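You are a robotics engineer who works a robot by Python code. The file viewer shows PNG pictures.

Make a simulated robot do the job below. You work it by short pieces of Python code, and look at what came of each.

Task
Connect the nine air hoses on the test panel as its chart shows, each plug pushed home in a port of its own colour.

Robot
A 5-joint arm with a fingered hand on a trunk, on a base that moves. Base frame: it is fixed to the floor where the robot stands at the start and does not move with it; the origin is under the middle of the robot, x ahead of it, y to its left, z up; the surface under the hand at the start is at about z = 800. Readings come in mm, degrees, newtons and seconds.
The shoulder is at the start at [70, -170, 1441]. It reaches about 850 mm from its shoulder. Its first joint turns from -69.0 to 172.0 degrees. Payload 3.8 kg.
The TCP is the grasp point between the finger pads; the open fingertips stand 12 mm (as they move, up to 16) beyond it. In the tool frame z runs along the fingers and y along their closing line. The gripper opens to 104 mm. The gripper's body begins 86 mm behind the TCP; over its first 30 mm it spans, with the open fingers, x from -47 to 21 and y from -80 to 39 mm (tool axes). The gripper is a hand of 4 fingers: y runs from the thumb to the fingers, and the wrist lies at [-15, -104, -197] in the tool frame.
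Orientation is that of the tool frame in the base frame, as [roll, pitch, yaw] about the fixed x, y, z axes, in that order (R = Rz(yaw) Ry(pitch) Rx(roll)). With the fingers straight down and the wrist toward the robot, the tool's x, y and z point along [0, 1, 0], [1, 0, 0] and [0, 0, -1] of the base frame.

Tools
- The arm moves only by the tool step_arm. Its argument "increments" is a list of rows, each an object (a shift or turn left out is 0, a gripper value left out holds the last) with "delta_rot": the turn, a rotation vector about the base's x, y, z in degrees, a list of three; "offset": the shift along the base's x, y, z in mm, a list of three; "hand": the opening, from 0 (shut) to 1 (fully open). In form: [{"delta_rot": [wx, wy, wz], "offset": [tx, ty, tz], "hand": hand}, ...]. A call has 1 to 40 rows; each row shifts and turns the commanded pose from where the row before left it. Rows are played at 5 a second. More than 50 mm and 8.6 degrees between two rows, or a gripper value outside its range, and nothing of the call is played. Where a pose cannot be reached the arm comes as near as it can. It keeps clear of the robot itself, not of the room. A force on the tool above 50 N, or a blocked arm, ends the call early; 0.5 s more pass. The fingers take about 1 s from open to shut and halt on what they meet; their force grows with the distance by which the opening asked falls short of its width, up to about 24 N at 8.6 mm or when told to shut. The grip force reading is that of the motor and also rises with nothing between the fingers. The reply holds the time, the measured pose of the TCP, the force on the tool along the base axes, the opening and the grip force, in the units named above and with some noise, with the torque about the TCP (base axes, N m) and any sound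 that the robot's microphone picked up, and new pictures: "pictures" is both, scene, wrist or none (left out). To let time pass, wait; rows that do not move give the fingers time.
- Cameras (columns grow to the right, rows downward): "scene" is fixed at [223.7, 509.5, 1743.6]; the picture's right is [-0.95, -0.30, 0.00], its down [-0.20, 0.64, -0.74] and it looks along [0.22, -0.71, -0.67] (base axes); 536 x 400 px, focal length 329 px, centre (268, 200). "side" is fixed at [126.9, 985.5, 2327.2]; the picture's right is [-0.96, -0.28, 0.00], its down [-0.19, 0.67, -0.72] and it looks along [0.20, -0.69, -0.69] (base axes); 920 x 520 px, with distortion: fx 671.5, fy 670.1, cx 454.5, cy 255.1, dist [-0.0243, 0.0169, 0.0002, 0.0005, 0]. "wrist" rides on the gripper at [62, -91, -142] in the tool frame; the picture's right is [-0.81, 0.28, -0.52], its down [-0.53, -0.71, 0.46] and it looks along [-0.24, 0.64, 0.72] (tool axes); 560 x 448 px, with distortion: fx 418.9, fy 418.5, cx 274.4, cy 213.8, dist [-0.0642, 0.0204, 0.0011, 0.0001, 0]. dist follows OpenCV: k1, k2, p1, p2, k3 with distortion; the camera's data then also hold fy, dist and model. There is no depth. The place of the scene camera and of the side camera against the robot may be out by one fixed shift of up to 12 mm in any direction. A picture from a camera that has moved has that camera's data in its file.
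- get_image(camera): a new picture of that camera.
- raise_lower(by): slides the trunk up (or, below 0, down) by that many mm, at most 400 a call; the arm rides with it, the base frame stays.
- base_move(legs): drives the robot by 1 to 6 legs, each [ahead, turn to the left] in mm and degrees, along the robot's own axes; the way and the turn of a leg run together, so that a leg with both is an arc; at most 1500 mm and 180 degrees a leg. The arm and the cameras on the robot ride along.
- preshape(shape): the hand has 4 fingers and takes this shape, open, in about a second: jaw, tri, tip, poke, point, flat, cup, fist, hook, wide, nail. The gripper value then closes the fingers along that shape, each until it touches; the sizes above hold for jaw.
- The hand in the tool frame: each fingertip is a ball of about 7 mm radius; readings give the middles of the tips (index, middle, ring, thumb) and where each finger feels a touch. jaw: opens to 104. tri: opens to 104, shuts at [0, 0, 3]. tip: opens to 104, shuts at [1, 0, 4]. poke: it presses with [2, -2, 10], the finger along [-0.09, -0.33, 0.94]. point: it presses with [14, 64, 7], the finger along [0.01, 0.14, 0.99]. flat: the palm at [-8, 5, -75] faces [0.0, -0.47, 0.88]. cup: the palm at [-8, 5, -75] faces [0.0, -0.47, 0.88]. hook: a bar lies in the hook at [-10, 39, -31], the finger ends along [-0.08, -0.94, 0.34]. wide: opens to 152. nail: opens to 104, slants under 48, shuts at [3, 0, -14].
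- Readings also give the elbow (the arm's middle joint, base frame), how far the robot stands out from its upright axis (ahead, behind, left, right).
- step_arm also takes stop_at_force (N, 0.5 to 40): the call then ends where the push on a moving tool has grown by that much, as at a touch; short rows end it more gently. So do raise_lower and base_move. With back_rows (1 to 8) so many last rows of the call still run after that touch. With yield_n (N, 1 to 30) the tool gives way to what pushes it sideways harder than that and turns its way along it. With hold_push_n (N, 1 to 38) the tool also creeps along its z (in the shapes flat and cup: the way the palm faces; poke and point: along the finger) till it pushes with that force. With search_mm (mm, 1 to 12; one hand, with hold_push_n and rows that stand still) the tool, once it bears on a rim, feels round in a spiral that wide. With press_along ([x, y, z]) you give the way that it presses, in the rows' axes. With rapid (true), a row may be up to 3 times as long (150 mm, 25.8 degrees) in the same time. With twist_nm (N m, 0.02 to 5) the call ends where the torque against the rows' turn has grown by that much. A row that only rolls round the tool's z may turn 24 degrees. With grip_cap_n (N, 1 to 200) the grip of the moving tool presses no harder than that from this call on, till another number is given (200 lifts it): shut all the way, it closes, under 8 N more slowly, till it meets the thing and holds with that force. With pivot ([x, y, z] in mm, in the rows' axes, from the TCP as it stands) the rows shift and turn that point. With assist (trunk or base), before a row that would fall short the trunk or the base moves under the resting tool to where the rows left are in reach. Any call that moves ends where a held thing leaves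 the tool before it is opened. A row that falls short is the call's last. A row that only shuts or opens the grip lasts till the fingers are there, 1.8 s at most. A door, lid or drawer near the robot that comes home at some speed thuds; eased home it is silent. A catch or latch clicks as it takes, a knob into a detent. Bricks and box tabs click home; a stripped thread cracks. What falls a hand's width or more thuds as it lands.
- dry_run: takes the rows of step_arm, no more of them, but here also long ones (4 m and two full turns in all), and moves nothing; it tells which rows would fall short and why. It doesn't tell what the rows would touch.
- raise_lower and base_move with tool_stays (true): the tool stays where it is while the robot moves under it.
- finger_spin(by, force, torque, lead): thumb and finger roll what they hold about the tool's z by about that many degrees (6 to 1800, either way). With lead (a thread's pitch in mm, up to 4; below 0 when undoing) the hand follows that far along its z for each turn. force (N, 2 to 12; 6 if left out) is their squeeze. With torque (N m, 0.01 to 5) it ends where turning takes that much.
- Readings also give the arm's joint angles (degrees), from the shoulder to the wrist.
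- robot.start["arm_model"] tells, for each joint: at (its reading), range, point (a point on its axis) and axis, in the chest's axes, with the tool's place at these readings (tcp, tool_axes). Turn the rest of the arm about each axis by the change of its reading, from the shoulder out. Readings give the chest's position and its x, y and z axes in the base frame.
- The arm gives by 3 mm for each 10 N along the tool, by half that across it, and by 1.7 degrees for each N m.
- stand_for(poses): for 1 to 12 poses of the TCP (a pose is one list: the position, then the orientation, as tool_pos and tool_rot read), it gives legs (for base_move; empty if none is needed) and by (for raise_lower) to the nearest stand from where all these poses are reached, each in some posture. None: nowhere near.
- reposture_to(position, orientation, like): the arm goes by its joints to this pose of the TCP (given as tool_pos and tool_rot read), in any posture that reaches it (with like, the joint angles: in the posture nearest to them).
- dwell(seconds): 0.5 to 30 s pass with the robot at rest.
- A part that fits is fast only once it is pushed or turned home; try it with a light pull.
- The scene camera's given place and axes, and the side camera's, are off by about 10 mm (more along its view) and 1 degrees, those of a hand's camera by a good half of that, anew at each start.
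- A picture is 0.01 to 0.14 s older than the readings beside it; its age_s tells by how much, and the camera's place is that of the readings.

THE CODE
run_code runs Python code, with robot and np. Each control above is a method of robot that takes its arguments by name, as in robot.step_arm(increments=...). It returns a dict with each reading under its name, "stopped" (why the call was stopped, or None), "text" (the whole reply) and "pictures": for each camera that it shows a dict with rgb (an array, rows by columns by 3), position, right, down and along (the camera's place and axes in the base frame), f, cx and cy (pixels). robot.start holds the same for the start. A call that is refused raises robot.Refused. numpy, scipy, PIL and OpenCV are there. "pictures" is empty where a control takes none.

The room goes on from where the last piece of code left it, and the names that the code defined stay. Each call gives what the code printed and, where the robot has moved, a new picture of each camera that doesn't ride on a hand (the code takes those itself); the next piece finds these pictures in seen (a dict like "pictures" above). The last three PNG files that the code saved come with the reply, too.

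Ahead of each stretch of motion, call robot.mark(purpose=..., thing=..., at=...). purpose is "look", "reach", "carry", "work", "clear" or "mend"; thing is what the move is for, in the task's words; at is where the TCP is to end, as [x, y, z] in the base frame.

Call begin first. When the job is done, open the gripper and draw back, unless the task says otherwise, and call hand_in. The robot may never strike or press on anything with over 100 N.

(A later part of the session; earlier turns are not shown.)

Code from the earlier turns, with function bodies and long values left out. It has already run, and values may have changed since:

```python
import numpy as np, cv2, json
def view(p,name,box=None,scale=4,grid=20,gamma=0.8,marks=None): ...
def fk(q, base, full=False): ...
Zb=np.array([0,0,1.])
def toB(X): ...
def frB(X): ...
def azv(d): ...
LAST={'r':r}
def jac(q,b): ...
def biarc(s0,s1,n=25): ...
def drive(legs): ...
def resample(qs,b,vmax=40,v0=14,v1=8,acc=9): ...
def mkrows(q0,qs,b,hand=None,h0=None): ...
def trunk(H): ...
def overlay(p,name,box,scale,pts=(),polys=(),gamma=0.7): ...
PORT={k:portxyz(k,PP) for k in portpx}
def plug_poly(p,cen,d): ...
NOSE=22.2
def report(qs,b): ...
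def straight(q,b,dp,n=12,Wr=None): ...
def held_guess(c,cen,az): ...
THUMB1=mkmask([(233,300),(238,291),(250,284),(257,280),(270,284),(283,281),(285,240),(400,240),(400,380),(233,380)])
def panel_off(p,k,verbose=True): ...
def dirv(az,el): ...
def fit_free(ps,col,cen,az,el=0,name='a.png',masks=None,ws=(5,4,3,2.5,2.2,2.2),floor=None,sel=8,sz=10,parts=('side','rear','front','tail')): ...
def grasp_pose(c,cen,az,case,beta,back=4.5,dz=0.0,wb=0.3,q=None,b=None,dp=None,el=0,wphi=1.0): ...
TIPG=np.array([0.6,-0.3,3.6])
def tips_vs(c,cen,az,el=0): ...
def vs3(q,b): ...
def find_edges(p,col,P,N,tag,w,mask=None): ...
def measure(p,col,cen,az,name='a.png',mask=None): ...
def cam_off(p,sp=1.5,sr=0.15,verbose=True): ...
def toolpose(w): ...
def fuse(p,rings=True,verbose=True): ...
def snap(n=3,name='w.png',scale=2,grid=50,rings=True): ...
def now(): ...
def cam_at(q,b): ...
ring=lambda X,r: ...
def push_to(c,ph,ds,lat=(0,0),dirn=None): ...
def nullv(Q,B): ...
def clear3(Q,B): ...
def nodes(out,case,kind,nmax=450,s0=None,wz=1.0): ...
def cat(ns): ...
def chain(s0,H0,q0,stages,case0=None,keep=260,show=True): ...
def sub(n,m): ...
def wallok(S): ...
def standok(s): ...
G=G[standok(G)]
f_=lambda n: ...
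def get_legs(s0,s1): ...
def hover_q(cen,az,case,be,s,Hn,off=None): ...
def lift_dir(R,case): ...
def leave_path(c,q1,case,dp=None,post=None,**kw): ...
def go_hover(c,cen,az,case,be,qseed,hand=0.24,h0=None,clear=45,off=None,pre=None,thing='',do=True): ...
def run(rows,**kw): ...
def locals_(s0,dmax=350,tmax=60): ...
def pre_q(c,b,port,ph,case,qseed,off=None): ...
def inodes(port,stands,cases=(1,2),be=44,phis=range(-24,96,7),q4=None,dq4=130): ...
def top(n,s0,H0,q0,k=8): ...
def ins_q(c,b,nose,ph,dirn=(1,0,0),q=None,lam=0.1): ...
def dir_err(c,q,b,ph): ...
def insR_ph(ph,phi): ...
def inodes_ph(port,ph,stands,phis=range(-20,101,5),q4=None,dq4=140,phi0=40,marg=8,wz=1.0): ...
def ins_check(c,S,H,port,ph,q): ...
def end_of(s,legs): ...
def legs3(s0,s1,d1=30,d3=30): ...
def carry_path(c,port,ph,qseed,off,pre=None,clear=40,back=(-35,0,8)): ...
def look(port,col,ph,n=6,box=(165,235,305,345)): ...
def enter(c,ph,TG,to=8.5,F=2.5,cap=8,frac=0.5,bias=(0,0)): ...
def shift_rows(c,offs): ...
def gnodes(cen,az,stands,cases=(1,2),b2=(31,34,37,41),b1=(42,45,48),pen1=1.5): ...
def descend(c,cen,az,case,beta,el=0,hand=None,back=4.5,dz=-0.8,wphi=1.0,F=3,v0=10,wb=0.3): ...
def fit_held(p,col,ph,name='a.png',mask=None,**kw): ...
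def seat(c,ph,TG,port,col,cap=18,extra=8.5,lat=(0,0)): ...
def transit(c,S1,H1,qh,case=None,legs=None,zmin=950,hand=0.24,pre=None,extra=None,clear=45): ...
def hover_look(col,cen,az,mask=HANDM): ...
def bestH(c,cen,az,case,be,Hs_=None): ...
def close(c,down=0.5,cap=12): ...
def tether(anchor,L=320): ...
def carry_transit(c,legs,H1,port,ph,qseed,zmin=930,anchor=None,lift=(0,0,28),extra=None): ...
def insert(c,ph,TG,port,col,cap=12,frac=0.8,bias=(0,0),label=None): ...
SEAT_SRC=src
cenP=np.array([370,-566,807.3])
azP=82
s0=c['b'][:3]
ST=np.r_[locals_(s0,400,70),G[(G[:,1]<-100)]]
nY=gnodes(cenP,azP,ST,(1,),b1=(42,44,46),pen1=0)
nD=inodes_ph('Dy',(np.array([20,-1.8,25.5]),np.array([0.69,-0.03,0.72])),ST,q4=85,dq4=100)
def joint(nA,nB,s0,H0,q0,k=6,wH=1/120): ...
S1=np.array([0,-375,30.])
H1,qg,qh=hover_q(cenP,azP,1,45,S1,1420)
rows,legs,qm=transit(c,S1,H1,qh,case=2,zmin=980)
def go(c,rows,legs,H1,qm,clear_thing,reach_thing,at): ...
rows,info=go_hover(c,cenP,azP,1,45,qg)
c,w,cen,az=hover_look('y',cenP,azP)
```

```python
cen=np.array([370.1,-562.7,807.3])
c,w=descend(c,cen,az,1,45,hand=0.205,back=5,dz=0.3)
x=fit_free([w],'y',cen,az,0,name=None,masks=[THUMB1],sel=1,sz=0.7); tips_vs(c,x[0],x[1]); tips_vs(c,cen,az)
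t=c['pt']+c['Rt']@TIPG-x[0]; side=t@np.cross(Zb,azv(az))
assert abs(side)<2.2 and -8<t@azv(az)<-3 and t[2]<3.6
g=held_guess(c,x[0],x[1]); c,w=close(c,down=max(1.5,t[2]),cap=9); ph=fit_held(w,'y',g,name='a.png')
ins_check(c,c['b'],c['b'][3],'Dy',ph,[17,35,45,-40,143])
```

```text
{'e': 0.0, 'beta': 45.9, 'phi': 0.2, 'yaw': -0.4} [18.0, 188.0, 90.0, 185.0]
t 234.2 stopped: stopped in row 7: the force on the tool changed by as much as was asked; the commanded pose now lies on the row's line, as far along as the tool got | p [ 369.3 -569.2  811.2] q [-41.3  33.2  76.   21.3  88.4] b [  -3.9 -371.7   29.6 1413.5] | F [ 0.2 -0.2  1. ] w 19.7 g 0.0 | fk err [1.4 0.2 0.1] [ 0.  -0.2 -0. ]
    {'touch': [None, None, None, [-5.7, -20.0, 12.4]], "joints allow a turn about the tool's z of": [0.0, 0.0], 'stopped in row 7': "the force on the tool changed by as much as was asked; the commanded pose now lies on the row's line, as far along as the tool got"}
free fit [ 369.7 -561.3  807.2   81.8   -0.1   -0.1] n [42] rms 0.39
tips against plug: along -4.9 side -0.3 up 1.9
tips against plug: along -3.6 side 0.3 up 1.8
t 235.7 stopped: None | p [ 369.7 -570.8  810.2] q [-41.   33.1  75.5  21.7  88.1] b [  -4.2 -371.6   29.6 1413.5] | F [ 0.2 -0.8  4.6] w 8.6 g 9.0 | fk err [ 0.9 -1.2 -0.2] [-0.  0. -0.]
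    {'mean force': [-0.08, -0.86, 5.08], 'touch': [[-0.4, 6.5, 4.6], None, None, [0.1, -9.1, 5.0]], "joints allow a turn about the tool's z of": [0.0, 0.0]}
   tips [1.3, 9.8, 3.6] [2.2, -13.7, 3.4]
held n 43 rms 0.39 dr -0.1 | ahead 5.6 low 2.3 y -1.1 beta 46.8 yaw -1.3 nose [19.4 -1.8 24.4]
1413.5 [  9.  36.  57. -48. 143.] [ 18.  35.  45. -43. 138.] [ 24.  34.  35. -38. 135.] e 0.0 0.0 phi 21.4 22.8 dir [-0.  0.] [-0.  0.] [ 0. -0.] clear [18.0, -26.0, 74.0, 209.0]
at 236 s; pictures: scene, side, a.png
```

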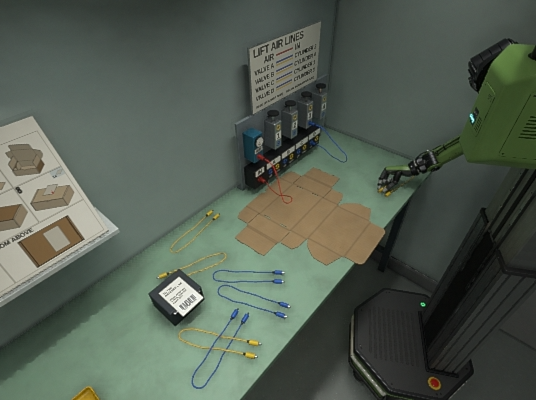

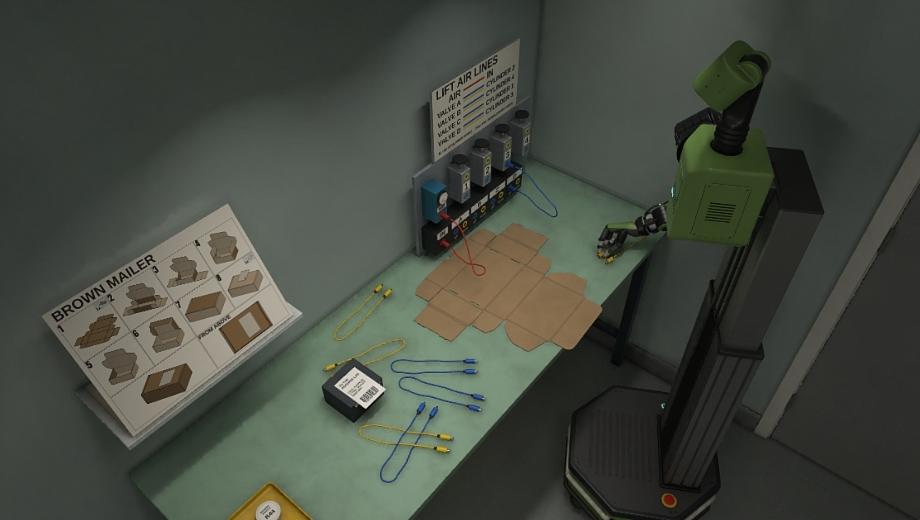

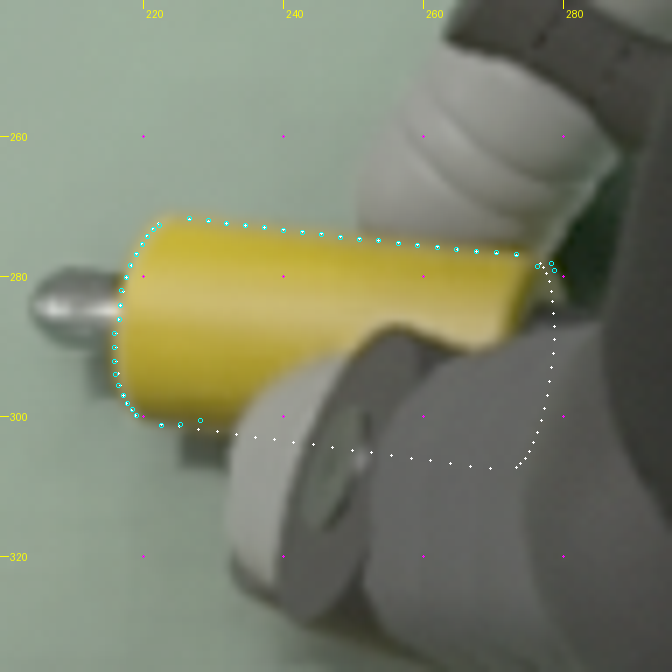

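```python
s=straight(c['q'],c['b'],[3,0,24])
rows=carry_path(c,'Dy',ph,[18,35,45,-43,138],np.array([-8,0,0.]),pre=s,back=(-22,-22,4),clear=25)
```

```text
pre [ 15.  35.  49. -44. 140.] phi 21.8 err 0.0 0.02 0.0 dir [-0.  0.] end [ 24.  34.  35. -38. 135.] clear [18.0, -26.0, 74.0, 209.0]
rows 38 env [ -6   5  20  34  54  75  78  82  85  87  88  79  74  70  67  66  64  64  64  51  31  12  -6  17  37  62  54  52  43  41  48  47  30  25   6  -4 -10
 -13] self 141.0
  path [[369, -570, 815], [356, -484, 896], [343, -381, 1036], [468, -449, 967], [590, -570, 933], [686, -711, 946], [714, -772, 930], [726, -656, 877]] [ 730. -642.  875.]
  nose [[-22, -110, 41], [-20, -82, 25], [-17, -54, 13], [-14, -31, 7], [-12, -14, 3], [-9, -4, 1], [-8, 0, 0]]
at 236 s; pictures: none, as the robot has not moved
```

```python
from scipy.interpolate import CubicSpline
def nose_curve(c,ph,pts,q1,turn=(0.08,0.7),n=70,lam=0.35,sign=None):
    b=c['b']; n0=c['pt']+c['Rt']@ph[0]; a0=c['Rt']@ph[1]; P=np.array([n0]+[np.array(p,float) for p in pts]); s=np.r_[0,np.cumsum(np.linalg.norm(np.diff(P,axis=0),axis=1)**0.5)]
    Pp=CubicSpline(s,P,bc_type='natural')(np.linspace(0,s[-1],n)); az0=np.degrees(np.arctan2(a0[1],a0[0])); el0=np.degrees(np.arcsin(a0[2]))
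    if sign and np.sign(az0)!=sign: az0+=360*sign
    q=c['q']; qs=[q]; worst=0
    for i in range(1,n):
        t=np.clip((i/(n-1)-turn[0])/(turn[1]-turn[0]),0,1); t=t*t*(3-2*t); q,e=ins_q(c,b,Pp[i],ph,dirv(az0*(1-t),el0*(1-t)),q,lam=lam); qs.append(q); worst=max(worst,e)
    qs=np.array(qs); print('worst',round(worst,1),'end gap',(q1-qs[-1]).round()); return qs+np.linspace(0,1,n)[:,None]**2*(q1-qs[-1])
q0,_=ins_q(c,c['b'],PORT['Dy'],ph,q=[18,35,45,-43,138]); q1,_=ins_q(c,c['b'],PORT['Dy']-[8,0,0],ph,q=q0)
n0=c['pt']+c['Rt']@ph[0]
path=nose_curve(c,ph,[n0+[4,0,28],[450,-600,885],[600,-700,890],[715,-690,880],[748,-655,873],PORT['Dy']-[8,0,0]],q1,turn=(0.1,0.6))
qs=resample(path,c['b'],vmax=42,v0=7,v1=4,acc=9); report(qs,c['b']); print(qs[::3].round()); print([x.round() for x in clear3(qs,c['b'])[:2]])
```

```text
worst 13.0 end gap [-0. -0.  0.  0.  0.]
rows 25 env [ -7   2  19  30  37  29  24  20  17  16  15  16  18  22  29  40  54  45  36  28  19  13  -2 -10 -13] self 189.0
  path [[369, -569, 815], [382, -577, 852], [410, -604, 876], [440, -633, 890], [481, -667, 893], [524, -688, 895], [613, -709, 891], [706, -672, 879], [730, -642, 875]] [ 730. -642.  875.]
[[-42.  34.  77.  21.  89.]
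 [-48.  44.  88.  10. 104.]
 [-52.  54.  93.   0. 132.]
 [-55.  61.  94.  -4. 159.]
 [-52.  63.  95. -20. 171.]
 [-40.  55.  96. -44. 171.]
 [-17.  46.  80. -54. 159.]
 [  8.  38.  56. -47. 143.]
 [ 15.  35.  49. -44. 140.]]
[array([23., 32., 48., 59., 67., 73., 77., 80., 83., 85., 86., 89., 92., 94., 96., 97., 98., 97., 95., 93., 88., 68., 55., 47., 44.]), array([188., 187., 182., 174., 167., 161., 157., 152., 146., 140., 134., 126., 120., 116., 112., 106.,  87.,  61.,  36.,  28.,  19.,  13.,  -2.,
       -10., -13.])]
at 236 s; pictures: none, as the robot has not moved
```

```python
best=None
for tn in((0.1,0.6),(0.15,0.8),(0.25,0.85),(0.3,0.9)):
    path=nose_curve(c,ph,[n0+[4,0,28],[450,-590,885],[600,-680,890],[715,-685,880],[748,-655,873],PORT['Dy']-[8,0,0]],q1,turn=tn,lam=0.6)
    qs_=resample(path,c['b'],vmax=44,v0=7,v1=4,acc=10); e=clear3(qs_,c['b']); print(tn,len(qs_),qs_[:,4].max().round(),e[0].min().round(),e[1][:-3].min().round(),e[2].min().round())
    if e[1][:-3].min()>5 and e[2].min()>25 and (best is None or len(qs_)<len(best)): best=qs_
qs=best; report(qs,c['b'])
robot.mark(purpose='carry',thing='plug of a yellow hose to valve D DOWN',at=list(frB(fk(q1,c['b'])[0])))
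r=run(mkrows(c['q'],qs,c['b'])); c,w,ph,TG=look('Dy','y',ph); view(w,'w.png',None,1.5,grid=50)
```

```text
worst 7.1 end gap [-0. -0.  0.  0.  0.]
(0.1, 0.6) 24 171.0 23.0 14.0 17.0
worst 0.1 end gap [-0. -0.  0.  0.  0.]
(0.15, 0.8) 21 159.0 23.0 14.0 20.0
worst 0.0 end gap [-0. -0.  0.  0.  0.]
(0.25, 0.85) 20 147.0 23.0 15.0 26.0
worst 0.0 end gap [-0. -0.  0.  0.  0.]
(0.3, 0.9) 21 141.0 23.0 14.0 28.0
rows 20 env [ -7   4  22  40  29  26  26  28  32  36  42  36  36  32  25  17  15  -1 -10 -13] self 189.0
  path [[369, -569, 815], [377, -572, 844], [430, -609, 882], [490, -655, 897], [531, -683, 897], [569, -699, 894], [609, -705, 891], [655, -700, 887], [703, -674, 880], [727, -645, 875]] [ 730. -642.  875.]
t 240.1 stopped: None | p [ 729.7 -641.2  873.8] q [ 15.4  34.8  48.7 -44.6 139.7] b [  -3.7 -371.7   29.6 1413.5] | F [0.3 0.5 0.4] w 7.7 g 3.7 | fk err [-0.2  0.2 -0.2] [ 0.   0.1 -0.1]
    {'touch': [[-0.1, 6.0, 5.3], None, None, [0.1, -7.4, 4.0]], "joints allow a turn about the tool's z of": [0.0, 0.0]}
rings ['Dy', '4b'] [ 1.69  0.34 -0.85 -0.03 -0.01  0.03] max res 0.1
held n 44 rms 0.46 dr -0.1 | ahead 5.1 low 3.0 y -1.0 beta 50.1 yaw -1.5 nose [19.7 -1.8 23.5]
TG [-0.1  0.1  0.2] nose-port [-7.   0.1 -1.5] dir [-1.3  3. ] rear [-42.2   0.9  -3.3]
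at 240 s; pictures: scene, side, a.png, w.png
```

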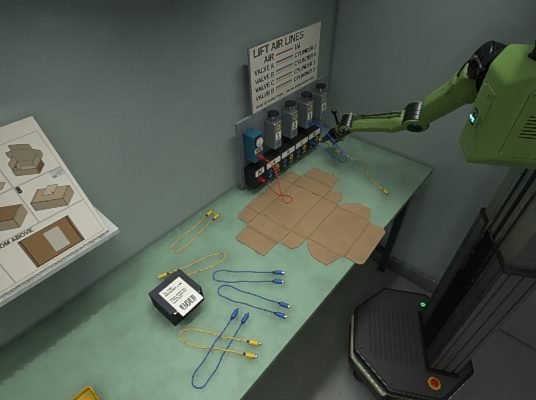

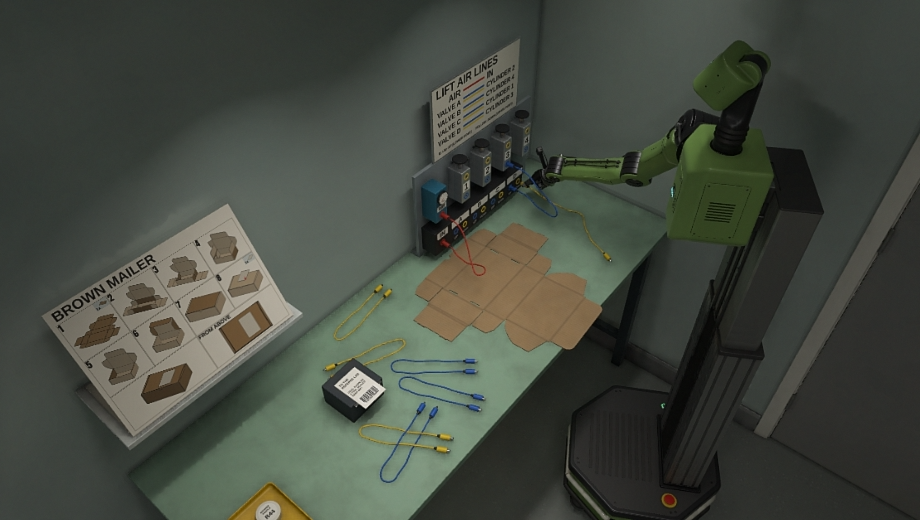

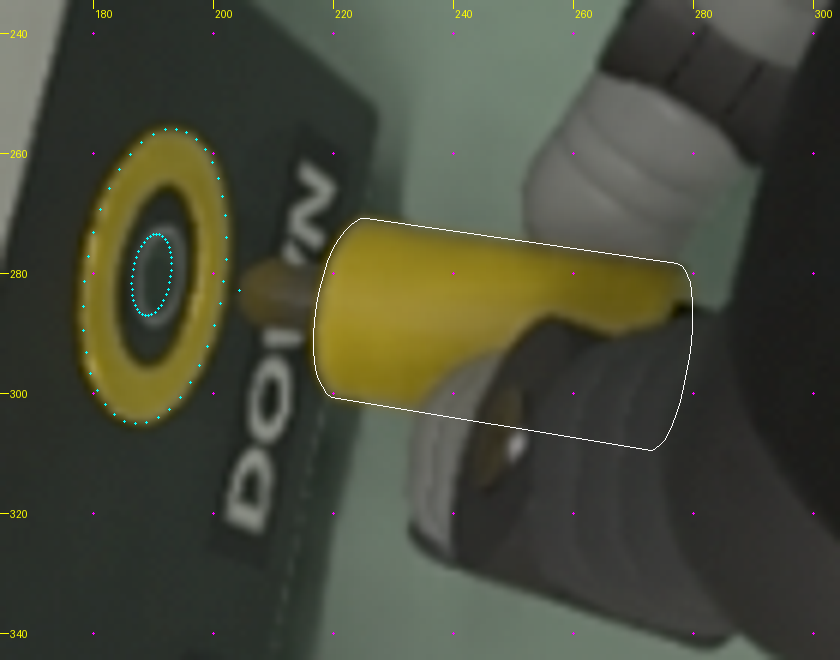

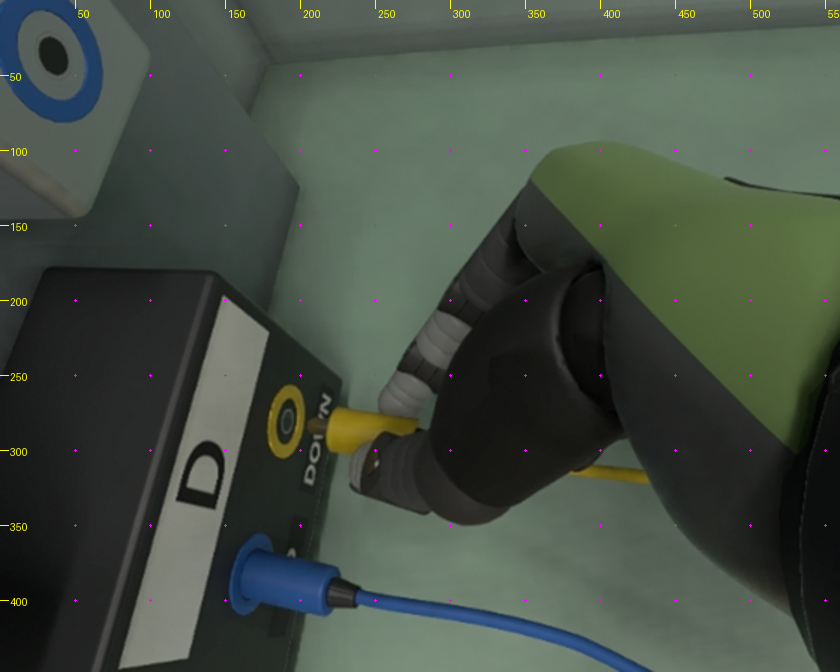

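```python
robot.mark(purpose='work',thing='yellow plug into valve D DOWN',at=list(frB(TG+[10,0,0]-c['Rt']@ph[0])))
r=enter(c,ph,TG,frac=1.1,F=3,cap=9); c,w,ph,TG=look('Dy','y',ph)
```

```text
end q [ 22.  34.  41. -45. 133.] dir [ 0.1 -0.3]
t 242.3 stopped: stopped in row 9: the force on the tool changed by as much as was asked; the commanded pose now lies on the row's line, as far along as the tool got | p [ 741.6 -643.9  877.2] q [ 20.4  34.6  43.4 -46.  133.5] b [  -4.  -371.8   29.6 1413.5] | F [-0.3 -0.3  0.2] w 9.3 g 7.7 | fk err [ 1.2 -0.8 -0.2] [-0.   0.   0.1]
    {'touch': [[-0.7, 6.6, 5.3], None, None, [-0.7, -8.3, 3.7]], "joints allow a turn about the tool's z of": [0.0, 0.0], 'stopped in row 9': "the force on the tool changed by as much as was asked; the commanded pose now lies on the row's line, as far along as the tool got"}
rings ['Dy', '4b'] [ 1.28  0.81 -0.78 -0.   -0.    0.04] max res 0.0
held n 30 rms 0.37 dr -0.1 | ahead 4.5 low 3.2 y -0.9 beta 47.8 yaw -1.7 nose [18.3 -1.7 24. ]
TG [-0.1  0.   0.2] nose-port [ 2.6 -0.2 -0.9] dir [ 1.  -2.4] rear [-32.5  -0.9   0.6]
at 242 s; pictures: scene, side, a.png
```

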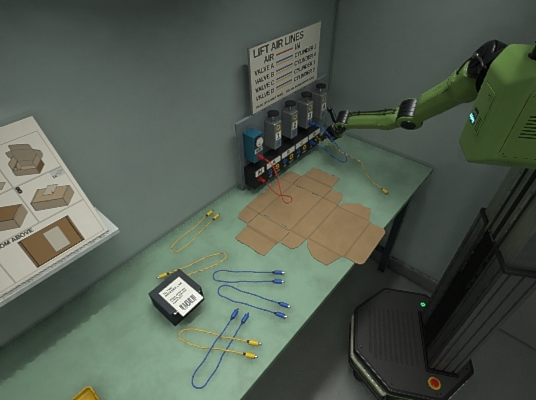

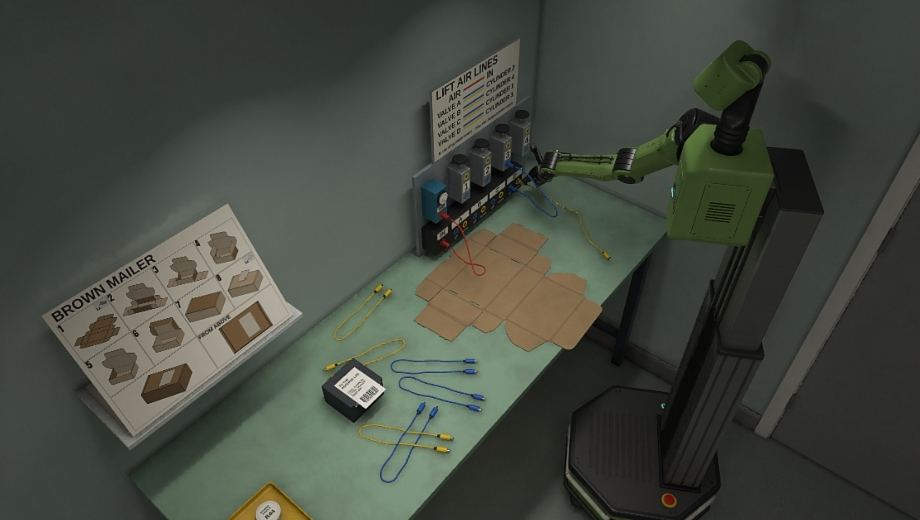

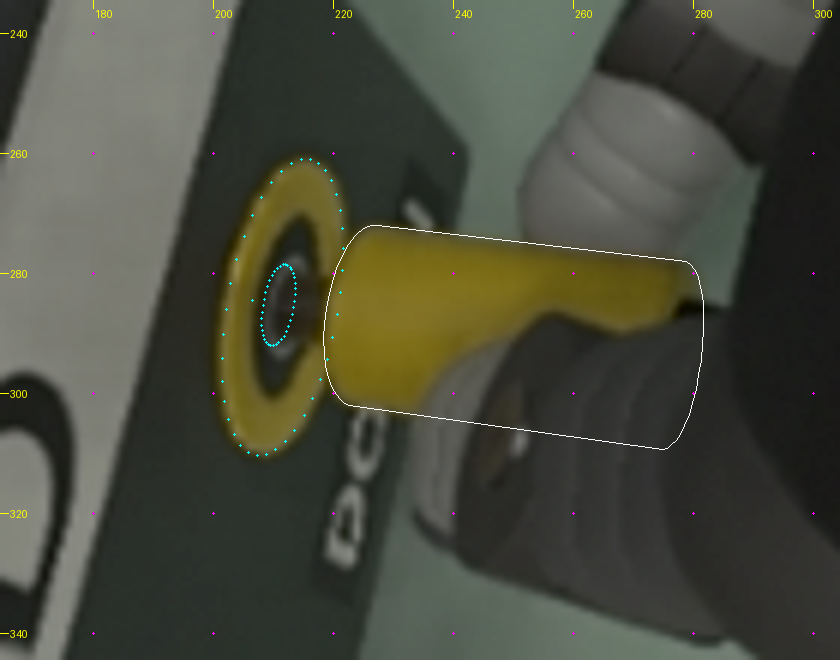

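```python
src=SEAT_SRC.replace("lat=(0,0)):","lat=(0,0),step=1.8):").replace("np.ceil(L/1.8)","np.ceil(L/step)"); exec(src); SEAT_SRC=src
c,w,ph,ok=seat(c,ph,TG,'Dy','y',cap=16,extra=8,step=2.6,lat=(0.5,-0.3)); print(ok); c,w,ph,TG=look('Dy','y',ph)
```

```text
t 244.1 stopped: None | p [ 748.4 -645.8  876.5] q [ 25.2  34.1  35.7 -42.6 131.1] b [  -6.8 -372.9   29.6 1414.1] | F [-15.   -1.2   3.5] w 6.3 g 16.2 | fk err [ 0.7 -0.6  1.5] [-0.  -0.1 -0.1]
    {'touch': [[2.0, 6.3, 6.0], None, None, [-3.2, -5.0, 4.2]], "joints allow a turn about the tool's z of": [0.0, 0.0]}
rings ['Dy', '4b'] [ 2.05  1.27 -0.06  0.   -0.    0.05] max res 0.0
held n 29 rms 0.64 dr 0.2 | ahead 5.9 low 6.9 y -0.7 beta 54.3 yaw -2.9 nose [19.4 -2.1 25.7]
NO SNAP nose [12.5 -1.3 -1.9]
False
rings ['Dy', '4b'] [ 2.05  1.28 -0.06  0.   -0.    0.06] max res 0.0
held n 29 rms 0.61 dr 0.2 | ahead 5.8 low 7.1 y -0.7 beta 55.5 yaw -3.0 nose [19.7 -2.1 25.4]
TG [-0.  -0.1  0.1] nose-port [12.4 -1.2 -1.5] dir [-0.6  4.9] rear [-22.7  -0.9  -4.5]
at 244 s; pictures: scene, side, a.png
```

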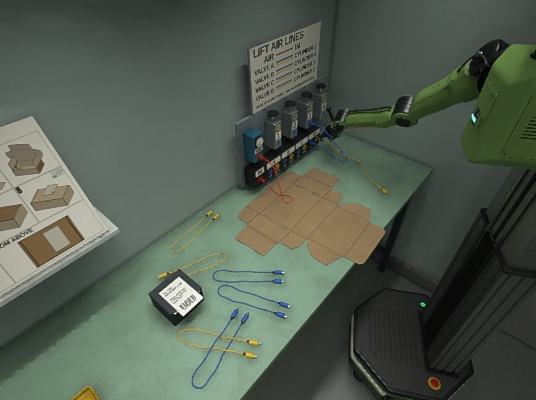

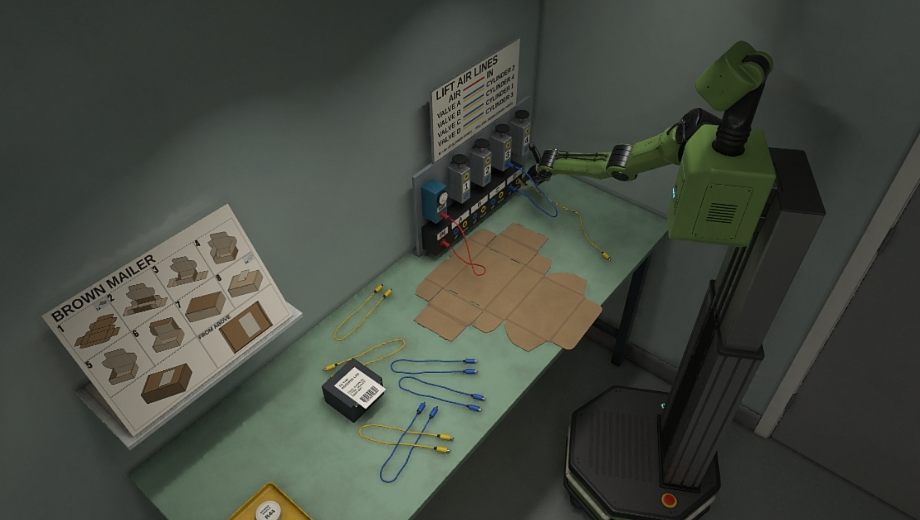

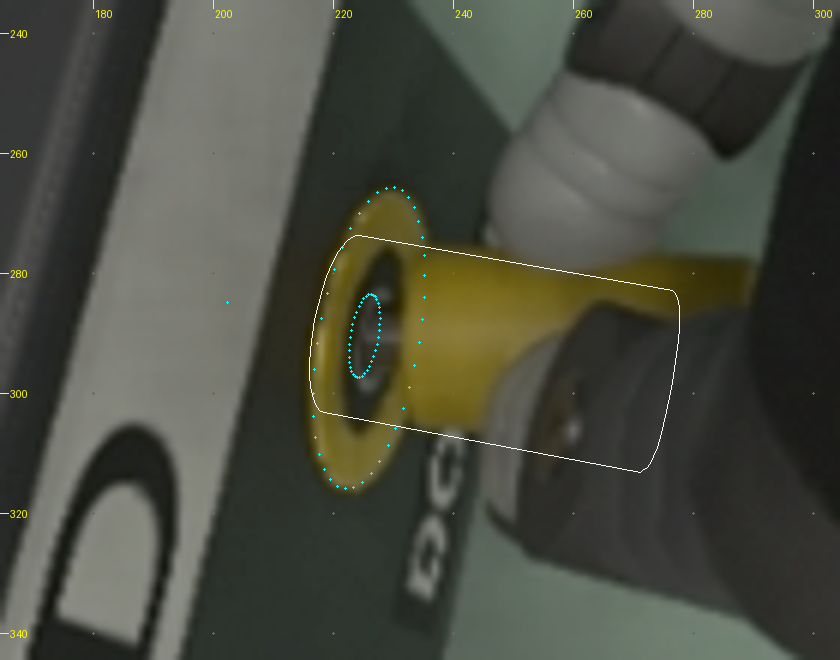

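```python
def recentre(c,TG,case,depth=7,unload=0,back=4.5,hand=0.2,be=None):
    a=c['Rt'].T@np.array([1,0,0.]); a/=np.linalg.norm(a); a[1]=-0.03; a/=np.linalg.norm(a)
    phn=(np.array([1.0,-1.0,3.6])+(NOSE+back)*a,a); rows=[]
    if unload: rows=shift_rows(c,[(-unload*0.6,0,0),(-unload,0,0)])
    # the commanded pose lies `unload` ahead of the measured one
    q,e=ins_q(c,c['b'],TG+[depth,0,0],phn,lam=0.3); qs=[c['q']+(q-c['q'])*t for t in(0.5,1)]
    rows+=[{'hand':hand}]+mkrows(c['q'],qs,c['b']); r=run(rows); return phn
F=toB(LAST['r']['ft_force']); print(F)
phn=recentre(c,TG,1,depth=6.5,unload=8.0)
w=snap(n=6,name=None); c=now(); TG=PORT['Dy']+panel_off(w,'Dy'); print('tips - port',(c['pt']+c['Rt']@TIPG-TG).round(1))
overlay(w,'a.png',(165,235,325,355),6,polys=[plug_poly(w,TG+[7-NOSE,0,0],np.array([1,0,0.]))])
```

```text
[-14.976  -1.169   3.5  ]
t 245.9 stopped: None | p [ 744.4 -640.1  874.3] q [ 21.8  34.   41.  -44.4 133.2] b [  -2.7 -371.5   29.6 1413.3] | F [-1.   0.5  1.1] w 22.8 g 0.1 | fk err [-0.2 -2.2  0.9] [-0.  0. -0.]
    {"joints allow a turn about the tool's z of": [0.0, 0.0]}
rings ['4b'] [ 1.06  0.89  0.03  0.02 -0.02  0.04] max res 0.0
rings ['4b'] off [-0.  -0.1  0.1]
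tips - port [-20.9   2.4  -0.1]
at 246 s; pictures: scene, side, a.png
```

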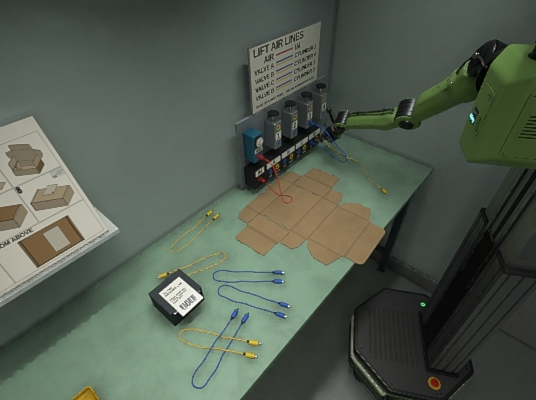

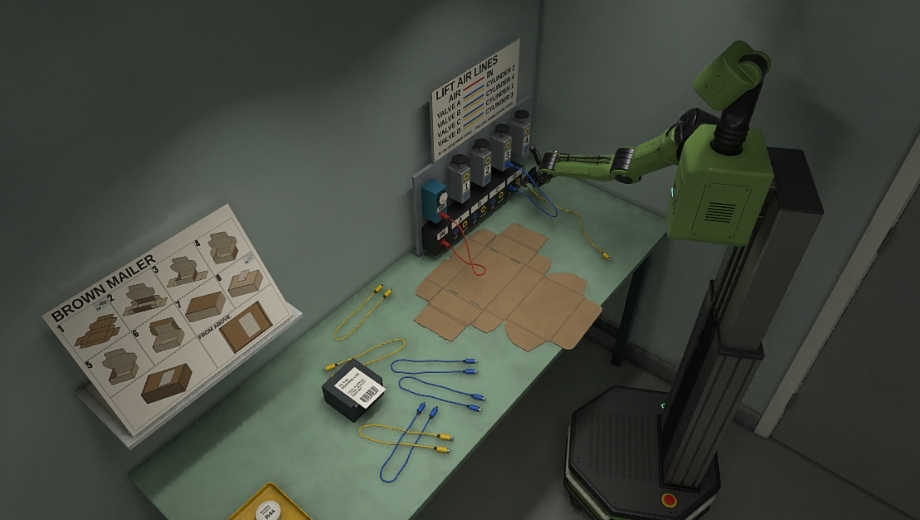

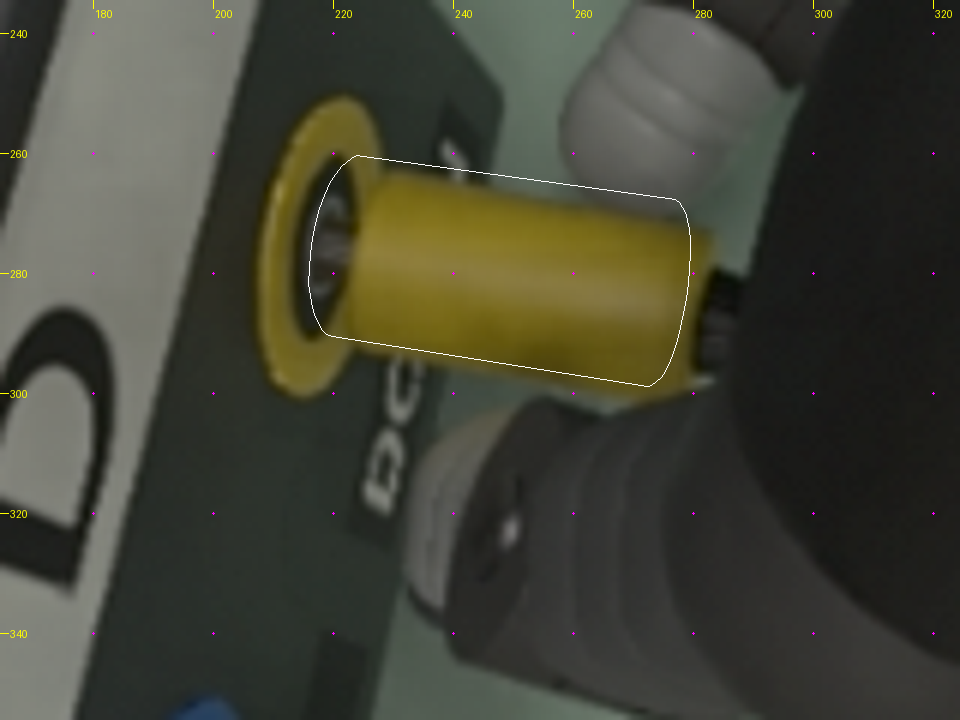

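```python
pin=c['pt']+c['Rt']@np.array([1.0,-1.0,3.6])-TG; print(pin.round(1))
rows=shift_rows(c,[(0,-pin[1],-0.7-pin[2])]); rows[0]['hand']=0.0
r=run(rows+[{},{},{}],grip_cap_n=18); print(r['fingertips']); w=snap(n=4,name=None); c=now()
a=c['Rt'].T@np.array([1,0,0.]); ph=(c['Rt'].T@(TG+[5.5,0,0]-c['pt']),a); pin=c['pt']+c['Rt']@np.array([1.0,-1.0,3.6])-TG; print(pin.round(1))
overlay(w,'a.png',(165,235,325,355),6,polys=[plug_poly(w,TG+[5.5-NOSE,0,0],np.array([1,0,0.]))])
```

```text
[-20.6   3.    0.4]
t 247.2 stopped: None | p [ 742.8 -643.3  873.3] q [ 21.9  34.2  40.2 -43.8 133.1] b [  -2.8 -371.3   29.6 1413.3] | F [-0.3  0.2 -1.1] w 10.4 g 18.2 | fk err [-1.1 -1.3  1.1] [0.1 0.1 0.1]
    {'mean force': [-0.42, -0.28, 0.49], 'touch': [[0.9, 5.3, 3.7], None, None, [-0.1, -7.0, 4.4]], "joints allow a turn about the tool's z of": [0.0, 0.0]}
[[1.8, 9.6, 2.8], [-9.1, -2.1, -49.8], [-24.9, -7.3, -58.2], [0.1, -11.5, 3.1]]
rings ['Dy', '4b'] [ 1.62  0.92 -0.57  0.03 -0.05  0.03] max res 0.0
[-20.7  -1.   -0.5]
at 247 s; pictures: scene, side, a.png
```

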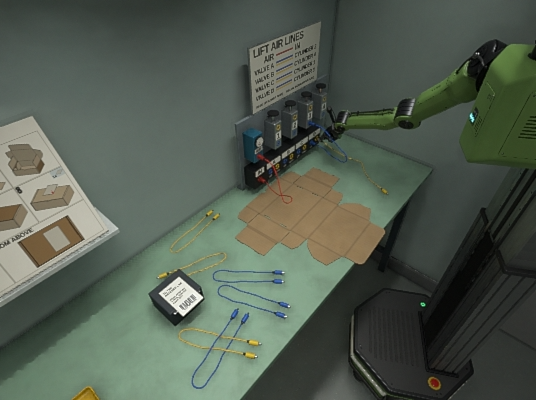

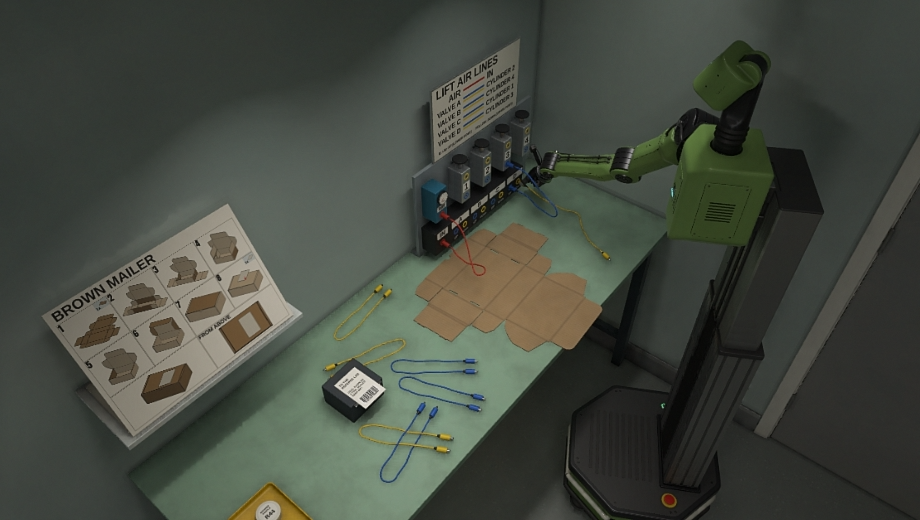

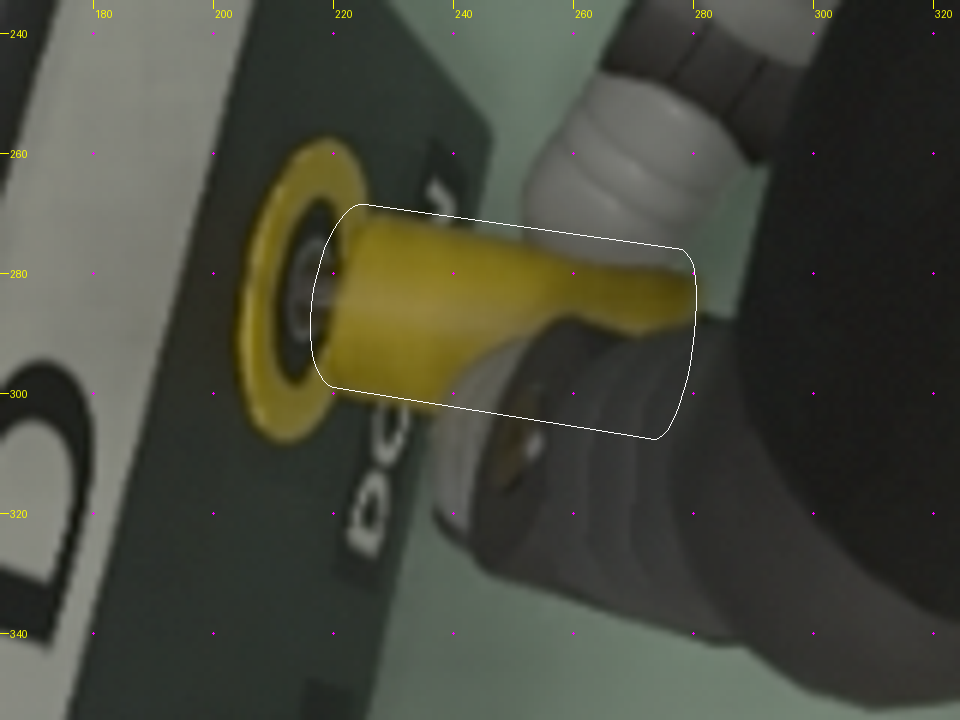

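```python
def steer_push(c,L,pre=(0,0),ramp=(0,0),n=6,F=15,cap=18):
    """pre, ramp: (toward the thumb, up out of the pinch) in mm"""
    lf=-c['Rt'][:,1].copy(); lf[0]=0; lf/=np.linalg.norm(lf); up=-c['Rt'][:,2].copy(); up[0]=0; up-=lf*(up@lf); up/=np.linalg.norm(up)
    a=c['Rt'].T@np.array([1,0,0.]); pin=(np.array([1.0,-1.0,3.6]),a); p0=c['pt']+c['Rt']@pin[0]; q=c['q']; qs=[]
    for t in([0] if max(map(abs,pre))>0.4 else [])+list(np.linspace(0,1,n+1)[1:]):
        q,e=ins_q(c,c['b'],p0+[L*t+0.3,0,0]+lf*(pre[0]+ramp[0]*t)+up*(pre[1]+ramp[1]*t),pin,q=q,lam=0.3); qs.append(q)
    return run(mkrows(c['q'],qs,c['b'])+[{}],stop_at_force=F,grip_cap_n=cap)
r=steer_push(c,12.5,pre=(0.8,2.0),ramp=(2.5,1.2)); print(r['fingertips'][0],r['fingertips'][3])
w=snap(n=4,name=None); c=now(); pin=c['pt']+c['Rt']@np.array([1.0,-1.0,3.6])-TG; print(pin.round(1))
overlay(w,'a.png',(165,235,325,355),6,polys=[plug_poly(w,TG+[9.5-NOSE,0,0],np.array([1,0,0.]))])
```

```text
t 249.3 stopped: stopped in row 8: the force on the tool changed by as much as was asked; the commanded pose now lies on the row's line, as far along as the tool got | p [ 747.1 -643.6  872.2] q [ 24.7  34.   36.2 -43.2 131.7] b [  -4.6 -372.    29.7 1415.1] | F [-7.5 -0.6  4. ] w 9.0 g 17.9 | fk err [ 0.4  0.1 -1.1] [-0.2 -0.2 -0. ]
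    {'touch': [[1.4, 6.4, 3.8], None, None, [-1.8, -5.6, 2.8]], "joints allow a turn about the tool's z of": [0.0, 0.0], 'stopped in row 8': "the force on the tool changed by as much as was asked; the commanded pose now lies on the row's line, as far along as the tool got"}
[2.1, 10.5, 5.1] [-1.7, -11.2, 2.3]
rings ['4b'] [ 1.2   1.06 -0.03  0.02 -0.02  0.04] max res 0.0
[-18.2  -1.8   0. ]
at 249 s; pictures: scene, side, a.png
```

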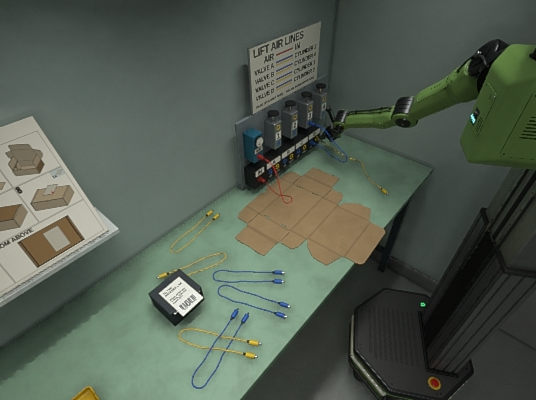

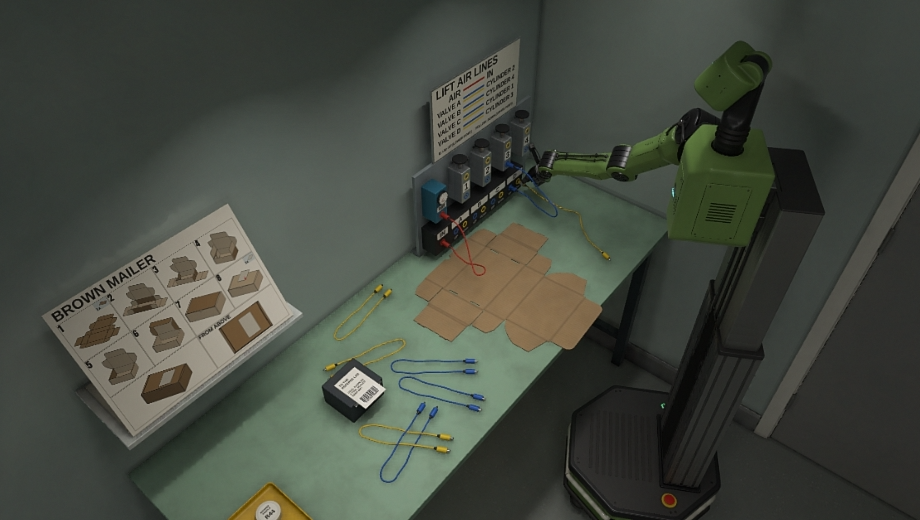

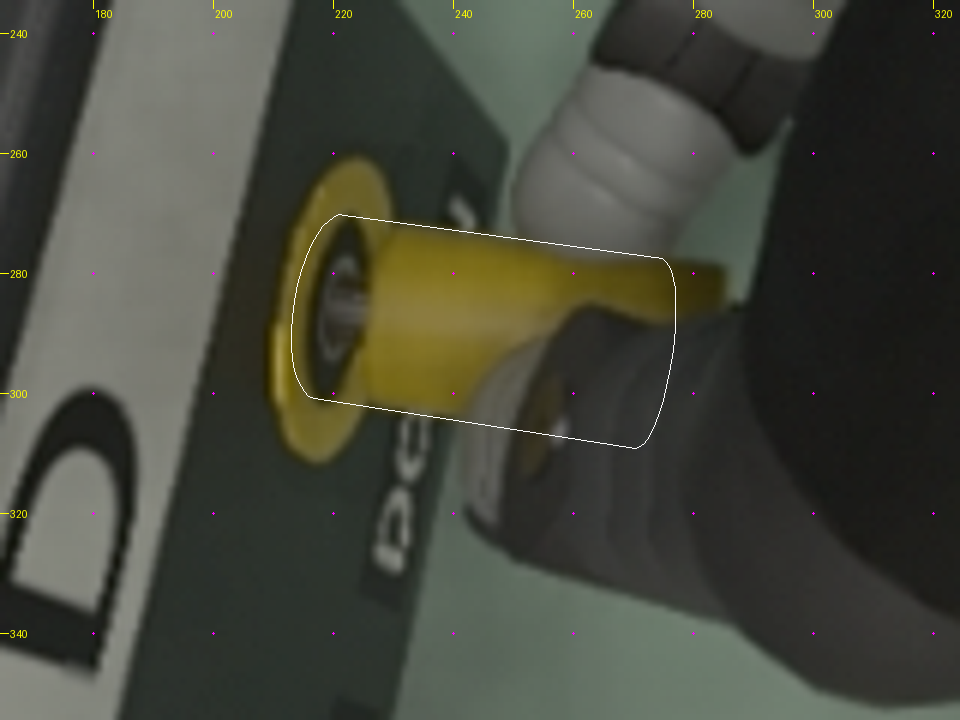

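```python
r=run(shift_rows(c,[(0,0.6,1.8),(0,1.2,3.6)])+[{},{}]); print(toB(r['mean force']).round(1),r['fingertips'][0],r['fingertips'][3])
w=snap(n=4,name=None); c=now(); pin=c['pt']+c['Rt']@np.array([1.0,-1.0,3.6])-TG; print(pin.round(1))
overlay(w,'a.png',(165,235,325,355),5,polys=[plug_poly(w,TG+[9.5-NOSE,0,0],np.array([1,0,0.]))])
p,R,J=jac(c['q'],c['b']); print((J[:3]@J[:3].T/1e5).round(2))
```

```text
t 250.3 stopped: None | p [ 746.3 -642.3  876.6] q [ 23.9  34.1  38.3 -44.7 132. ] b [  -4.3 -373.3   29.6 1414.1] | F [-7.  -1.3 -0.1] w 9.0 g 17.7 | fk err [-0.   1.5  0.9] [ 0.1 -0.  -0.1]
    {'mean force': [-6.68, 1.38, 0.01], 'touch': [[1.0, 6.4, 5.5], None, None, [0.3, -6.2, 3.8]], "joints allow a turn about the tool's z of": [0.0, 0.0]}
[-6.7 -1.4  0. ] [1.7, 8.3, 3.4] [2.9, -9.8, 2.1]
rings ['Dy', '4b'] [ 1.49  0.83 -1.08  0.01 -0.02  0.04] max res 0.0
[-18.1  -0.9   2. ]
[[ 3.57  0.94  3.85]
 [ 0.94  6.05 -0.59]
 [ 3.85 -0.59  4.68]]
at 250 s; pictures: scene, side, a.png
```

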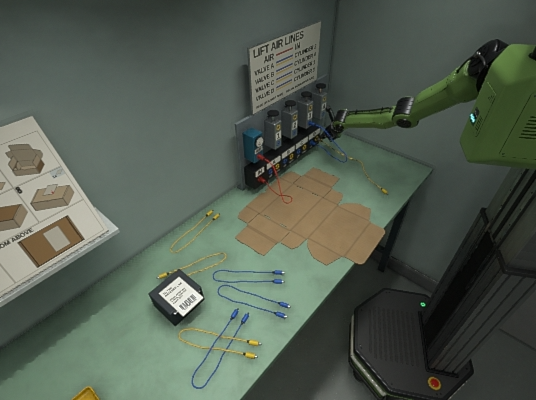

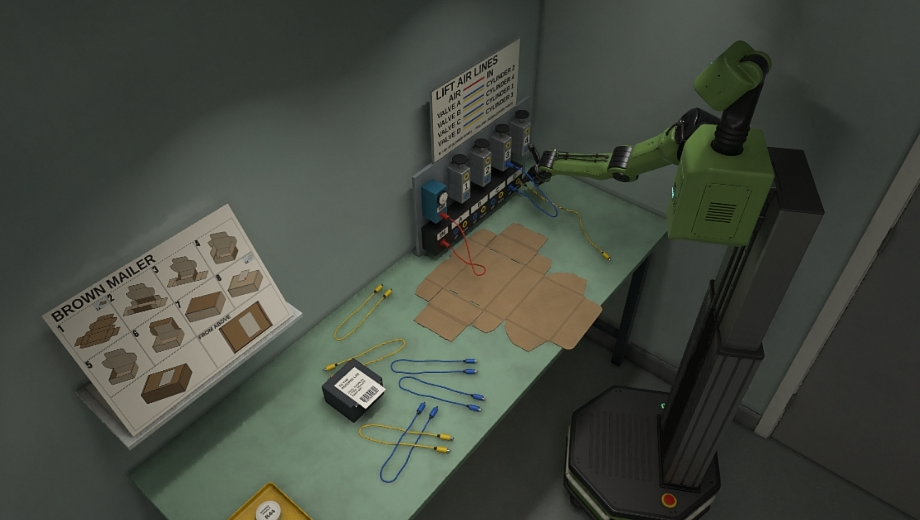

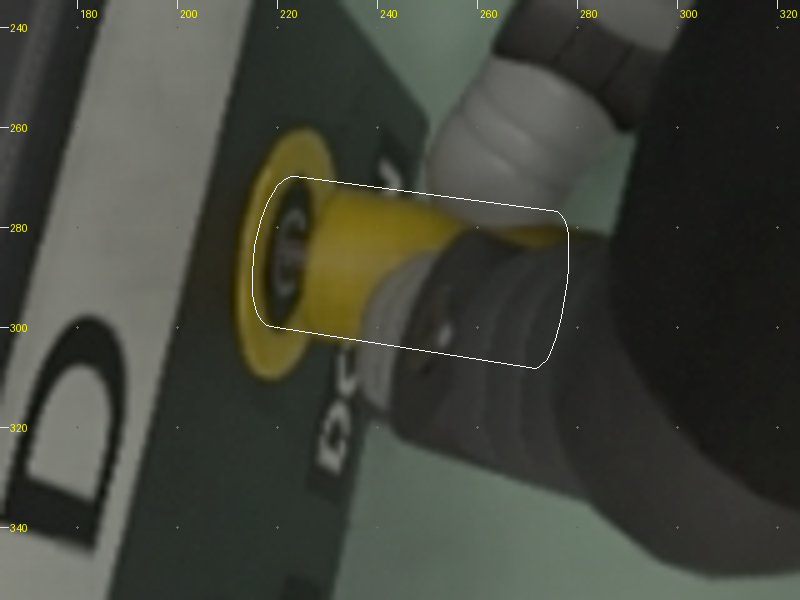

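```python
PIN=np.array([1.0,-1.0,3.6])
def lu(c):
    lf=-c['Rt'][:,1].copy(); lf[0]=0; lf/=np.linalg.norm(lf); up=-c['Rt'][:,2].copy(); up[0]=0; up-=lf*(up@lf); up/=np.linalg.norm(up); return lf,up
lf,up=lu(c); pin=c['pt']+c['Rt']@PIN-TG; tgt=np.array([-22,0,0])+up*-3.9; spring=np.array([4.6,1.1,0.6])
d=tgt-pin-spring; print(d.round(1))
rows=shift_rows(c,[(-4.6,0,0),(-4.6,0,0),(d[0]*0.8,d[1]*0.5,d[2]*0.5),d]); rows[1]['hand']=0.2
r=run(rows); w=snap(n=4,name=None); c=now(); pin=c['pt']+c['Rt']@PIN-TG; print(pin.round(1),(pin@lf).round(1),(pin@up).round(1))
overlay(w,'a.png',(165,235,325,355),5,polys=[plug_poly(w,TG+[5-NOSE,0,0],np.array([1,0,0.]))])
```

```text
[-8.5  1.2 -6.2]
t 252.2 stopped: None | p [ 740.6 -642.4  870.4] q [ 21.9  33.9  40.2 -44.5 133.3] b [  -2.6 -371.4   29.6 1412.6] | F [-0.3 -0.1 -0.2] w 21.5 g 0.2 | fk err [-0.6 -2.3  2.1] [0.  0.1 0. ]
    {"joints allow a turn about the tool's z of": [0.0, 0.0]}
rings ['4b'] [ 0.93  0.96 -0.03  0.02 -0.02  0.04] max res 0.0
[-24.    0.8  -3.9] -0.6 -4.0
at 252 s; pictures: scene, side, a.png
```

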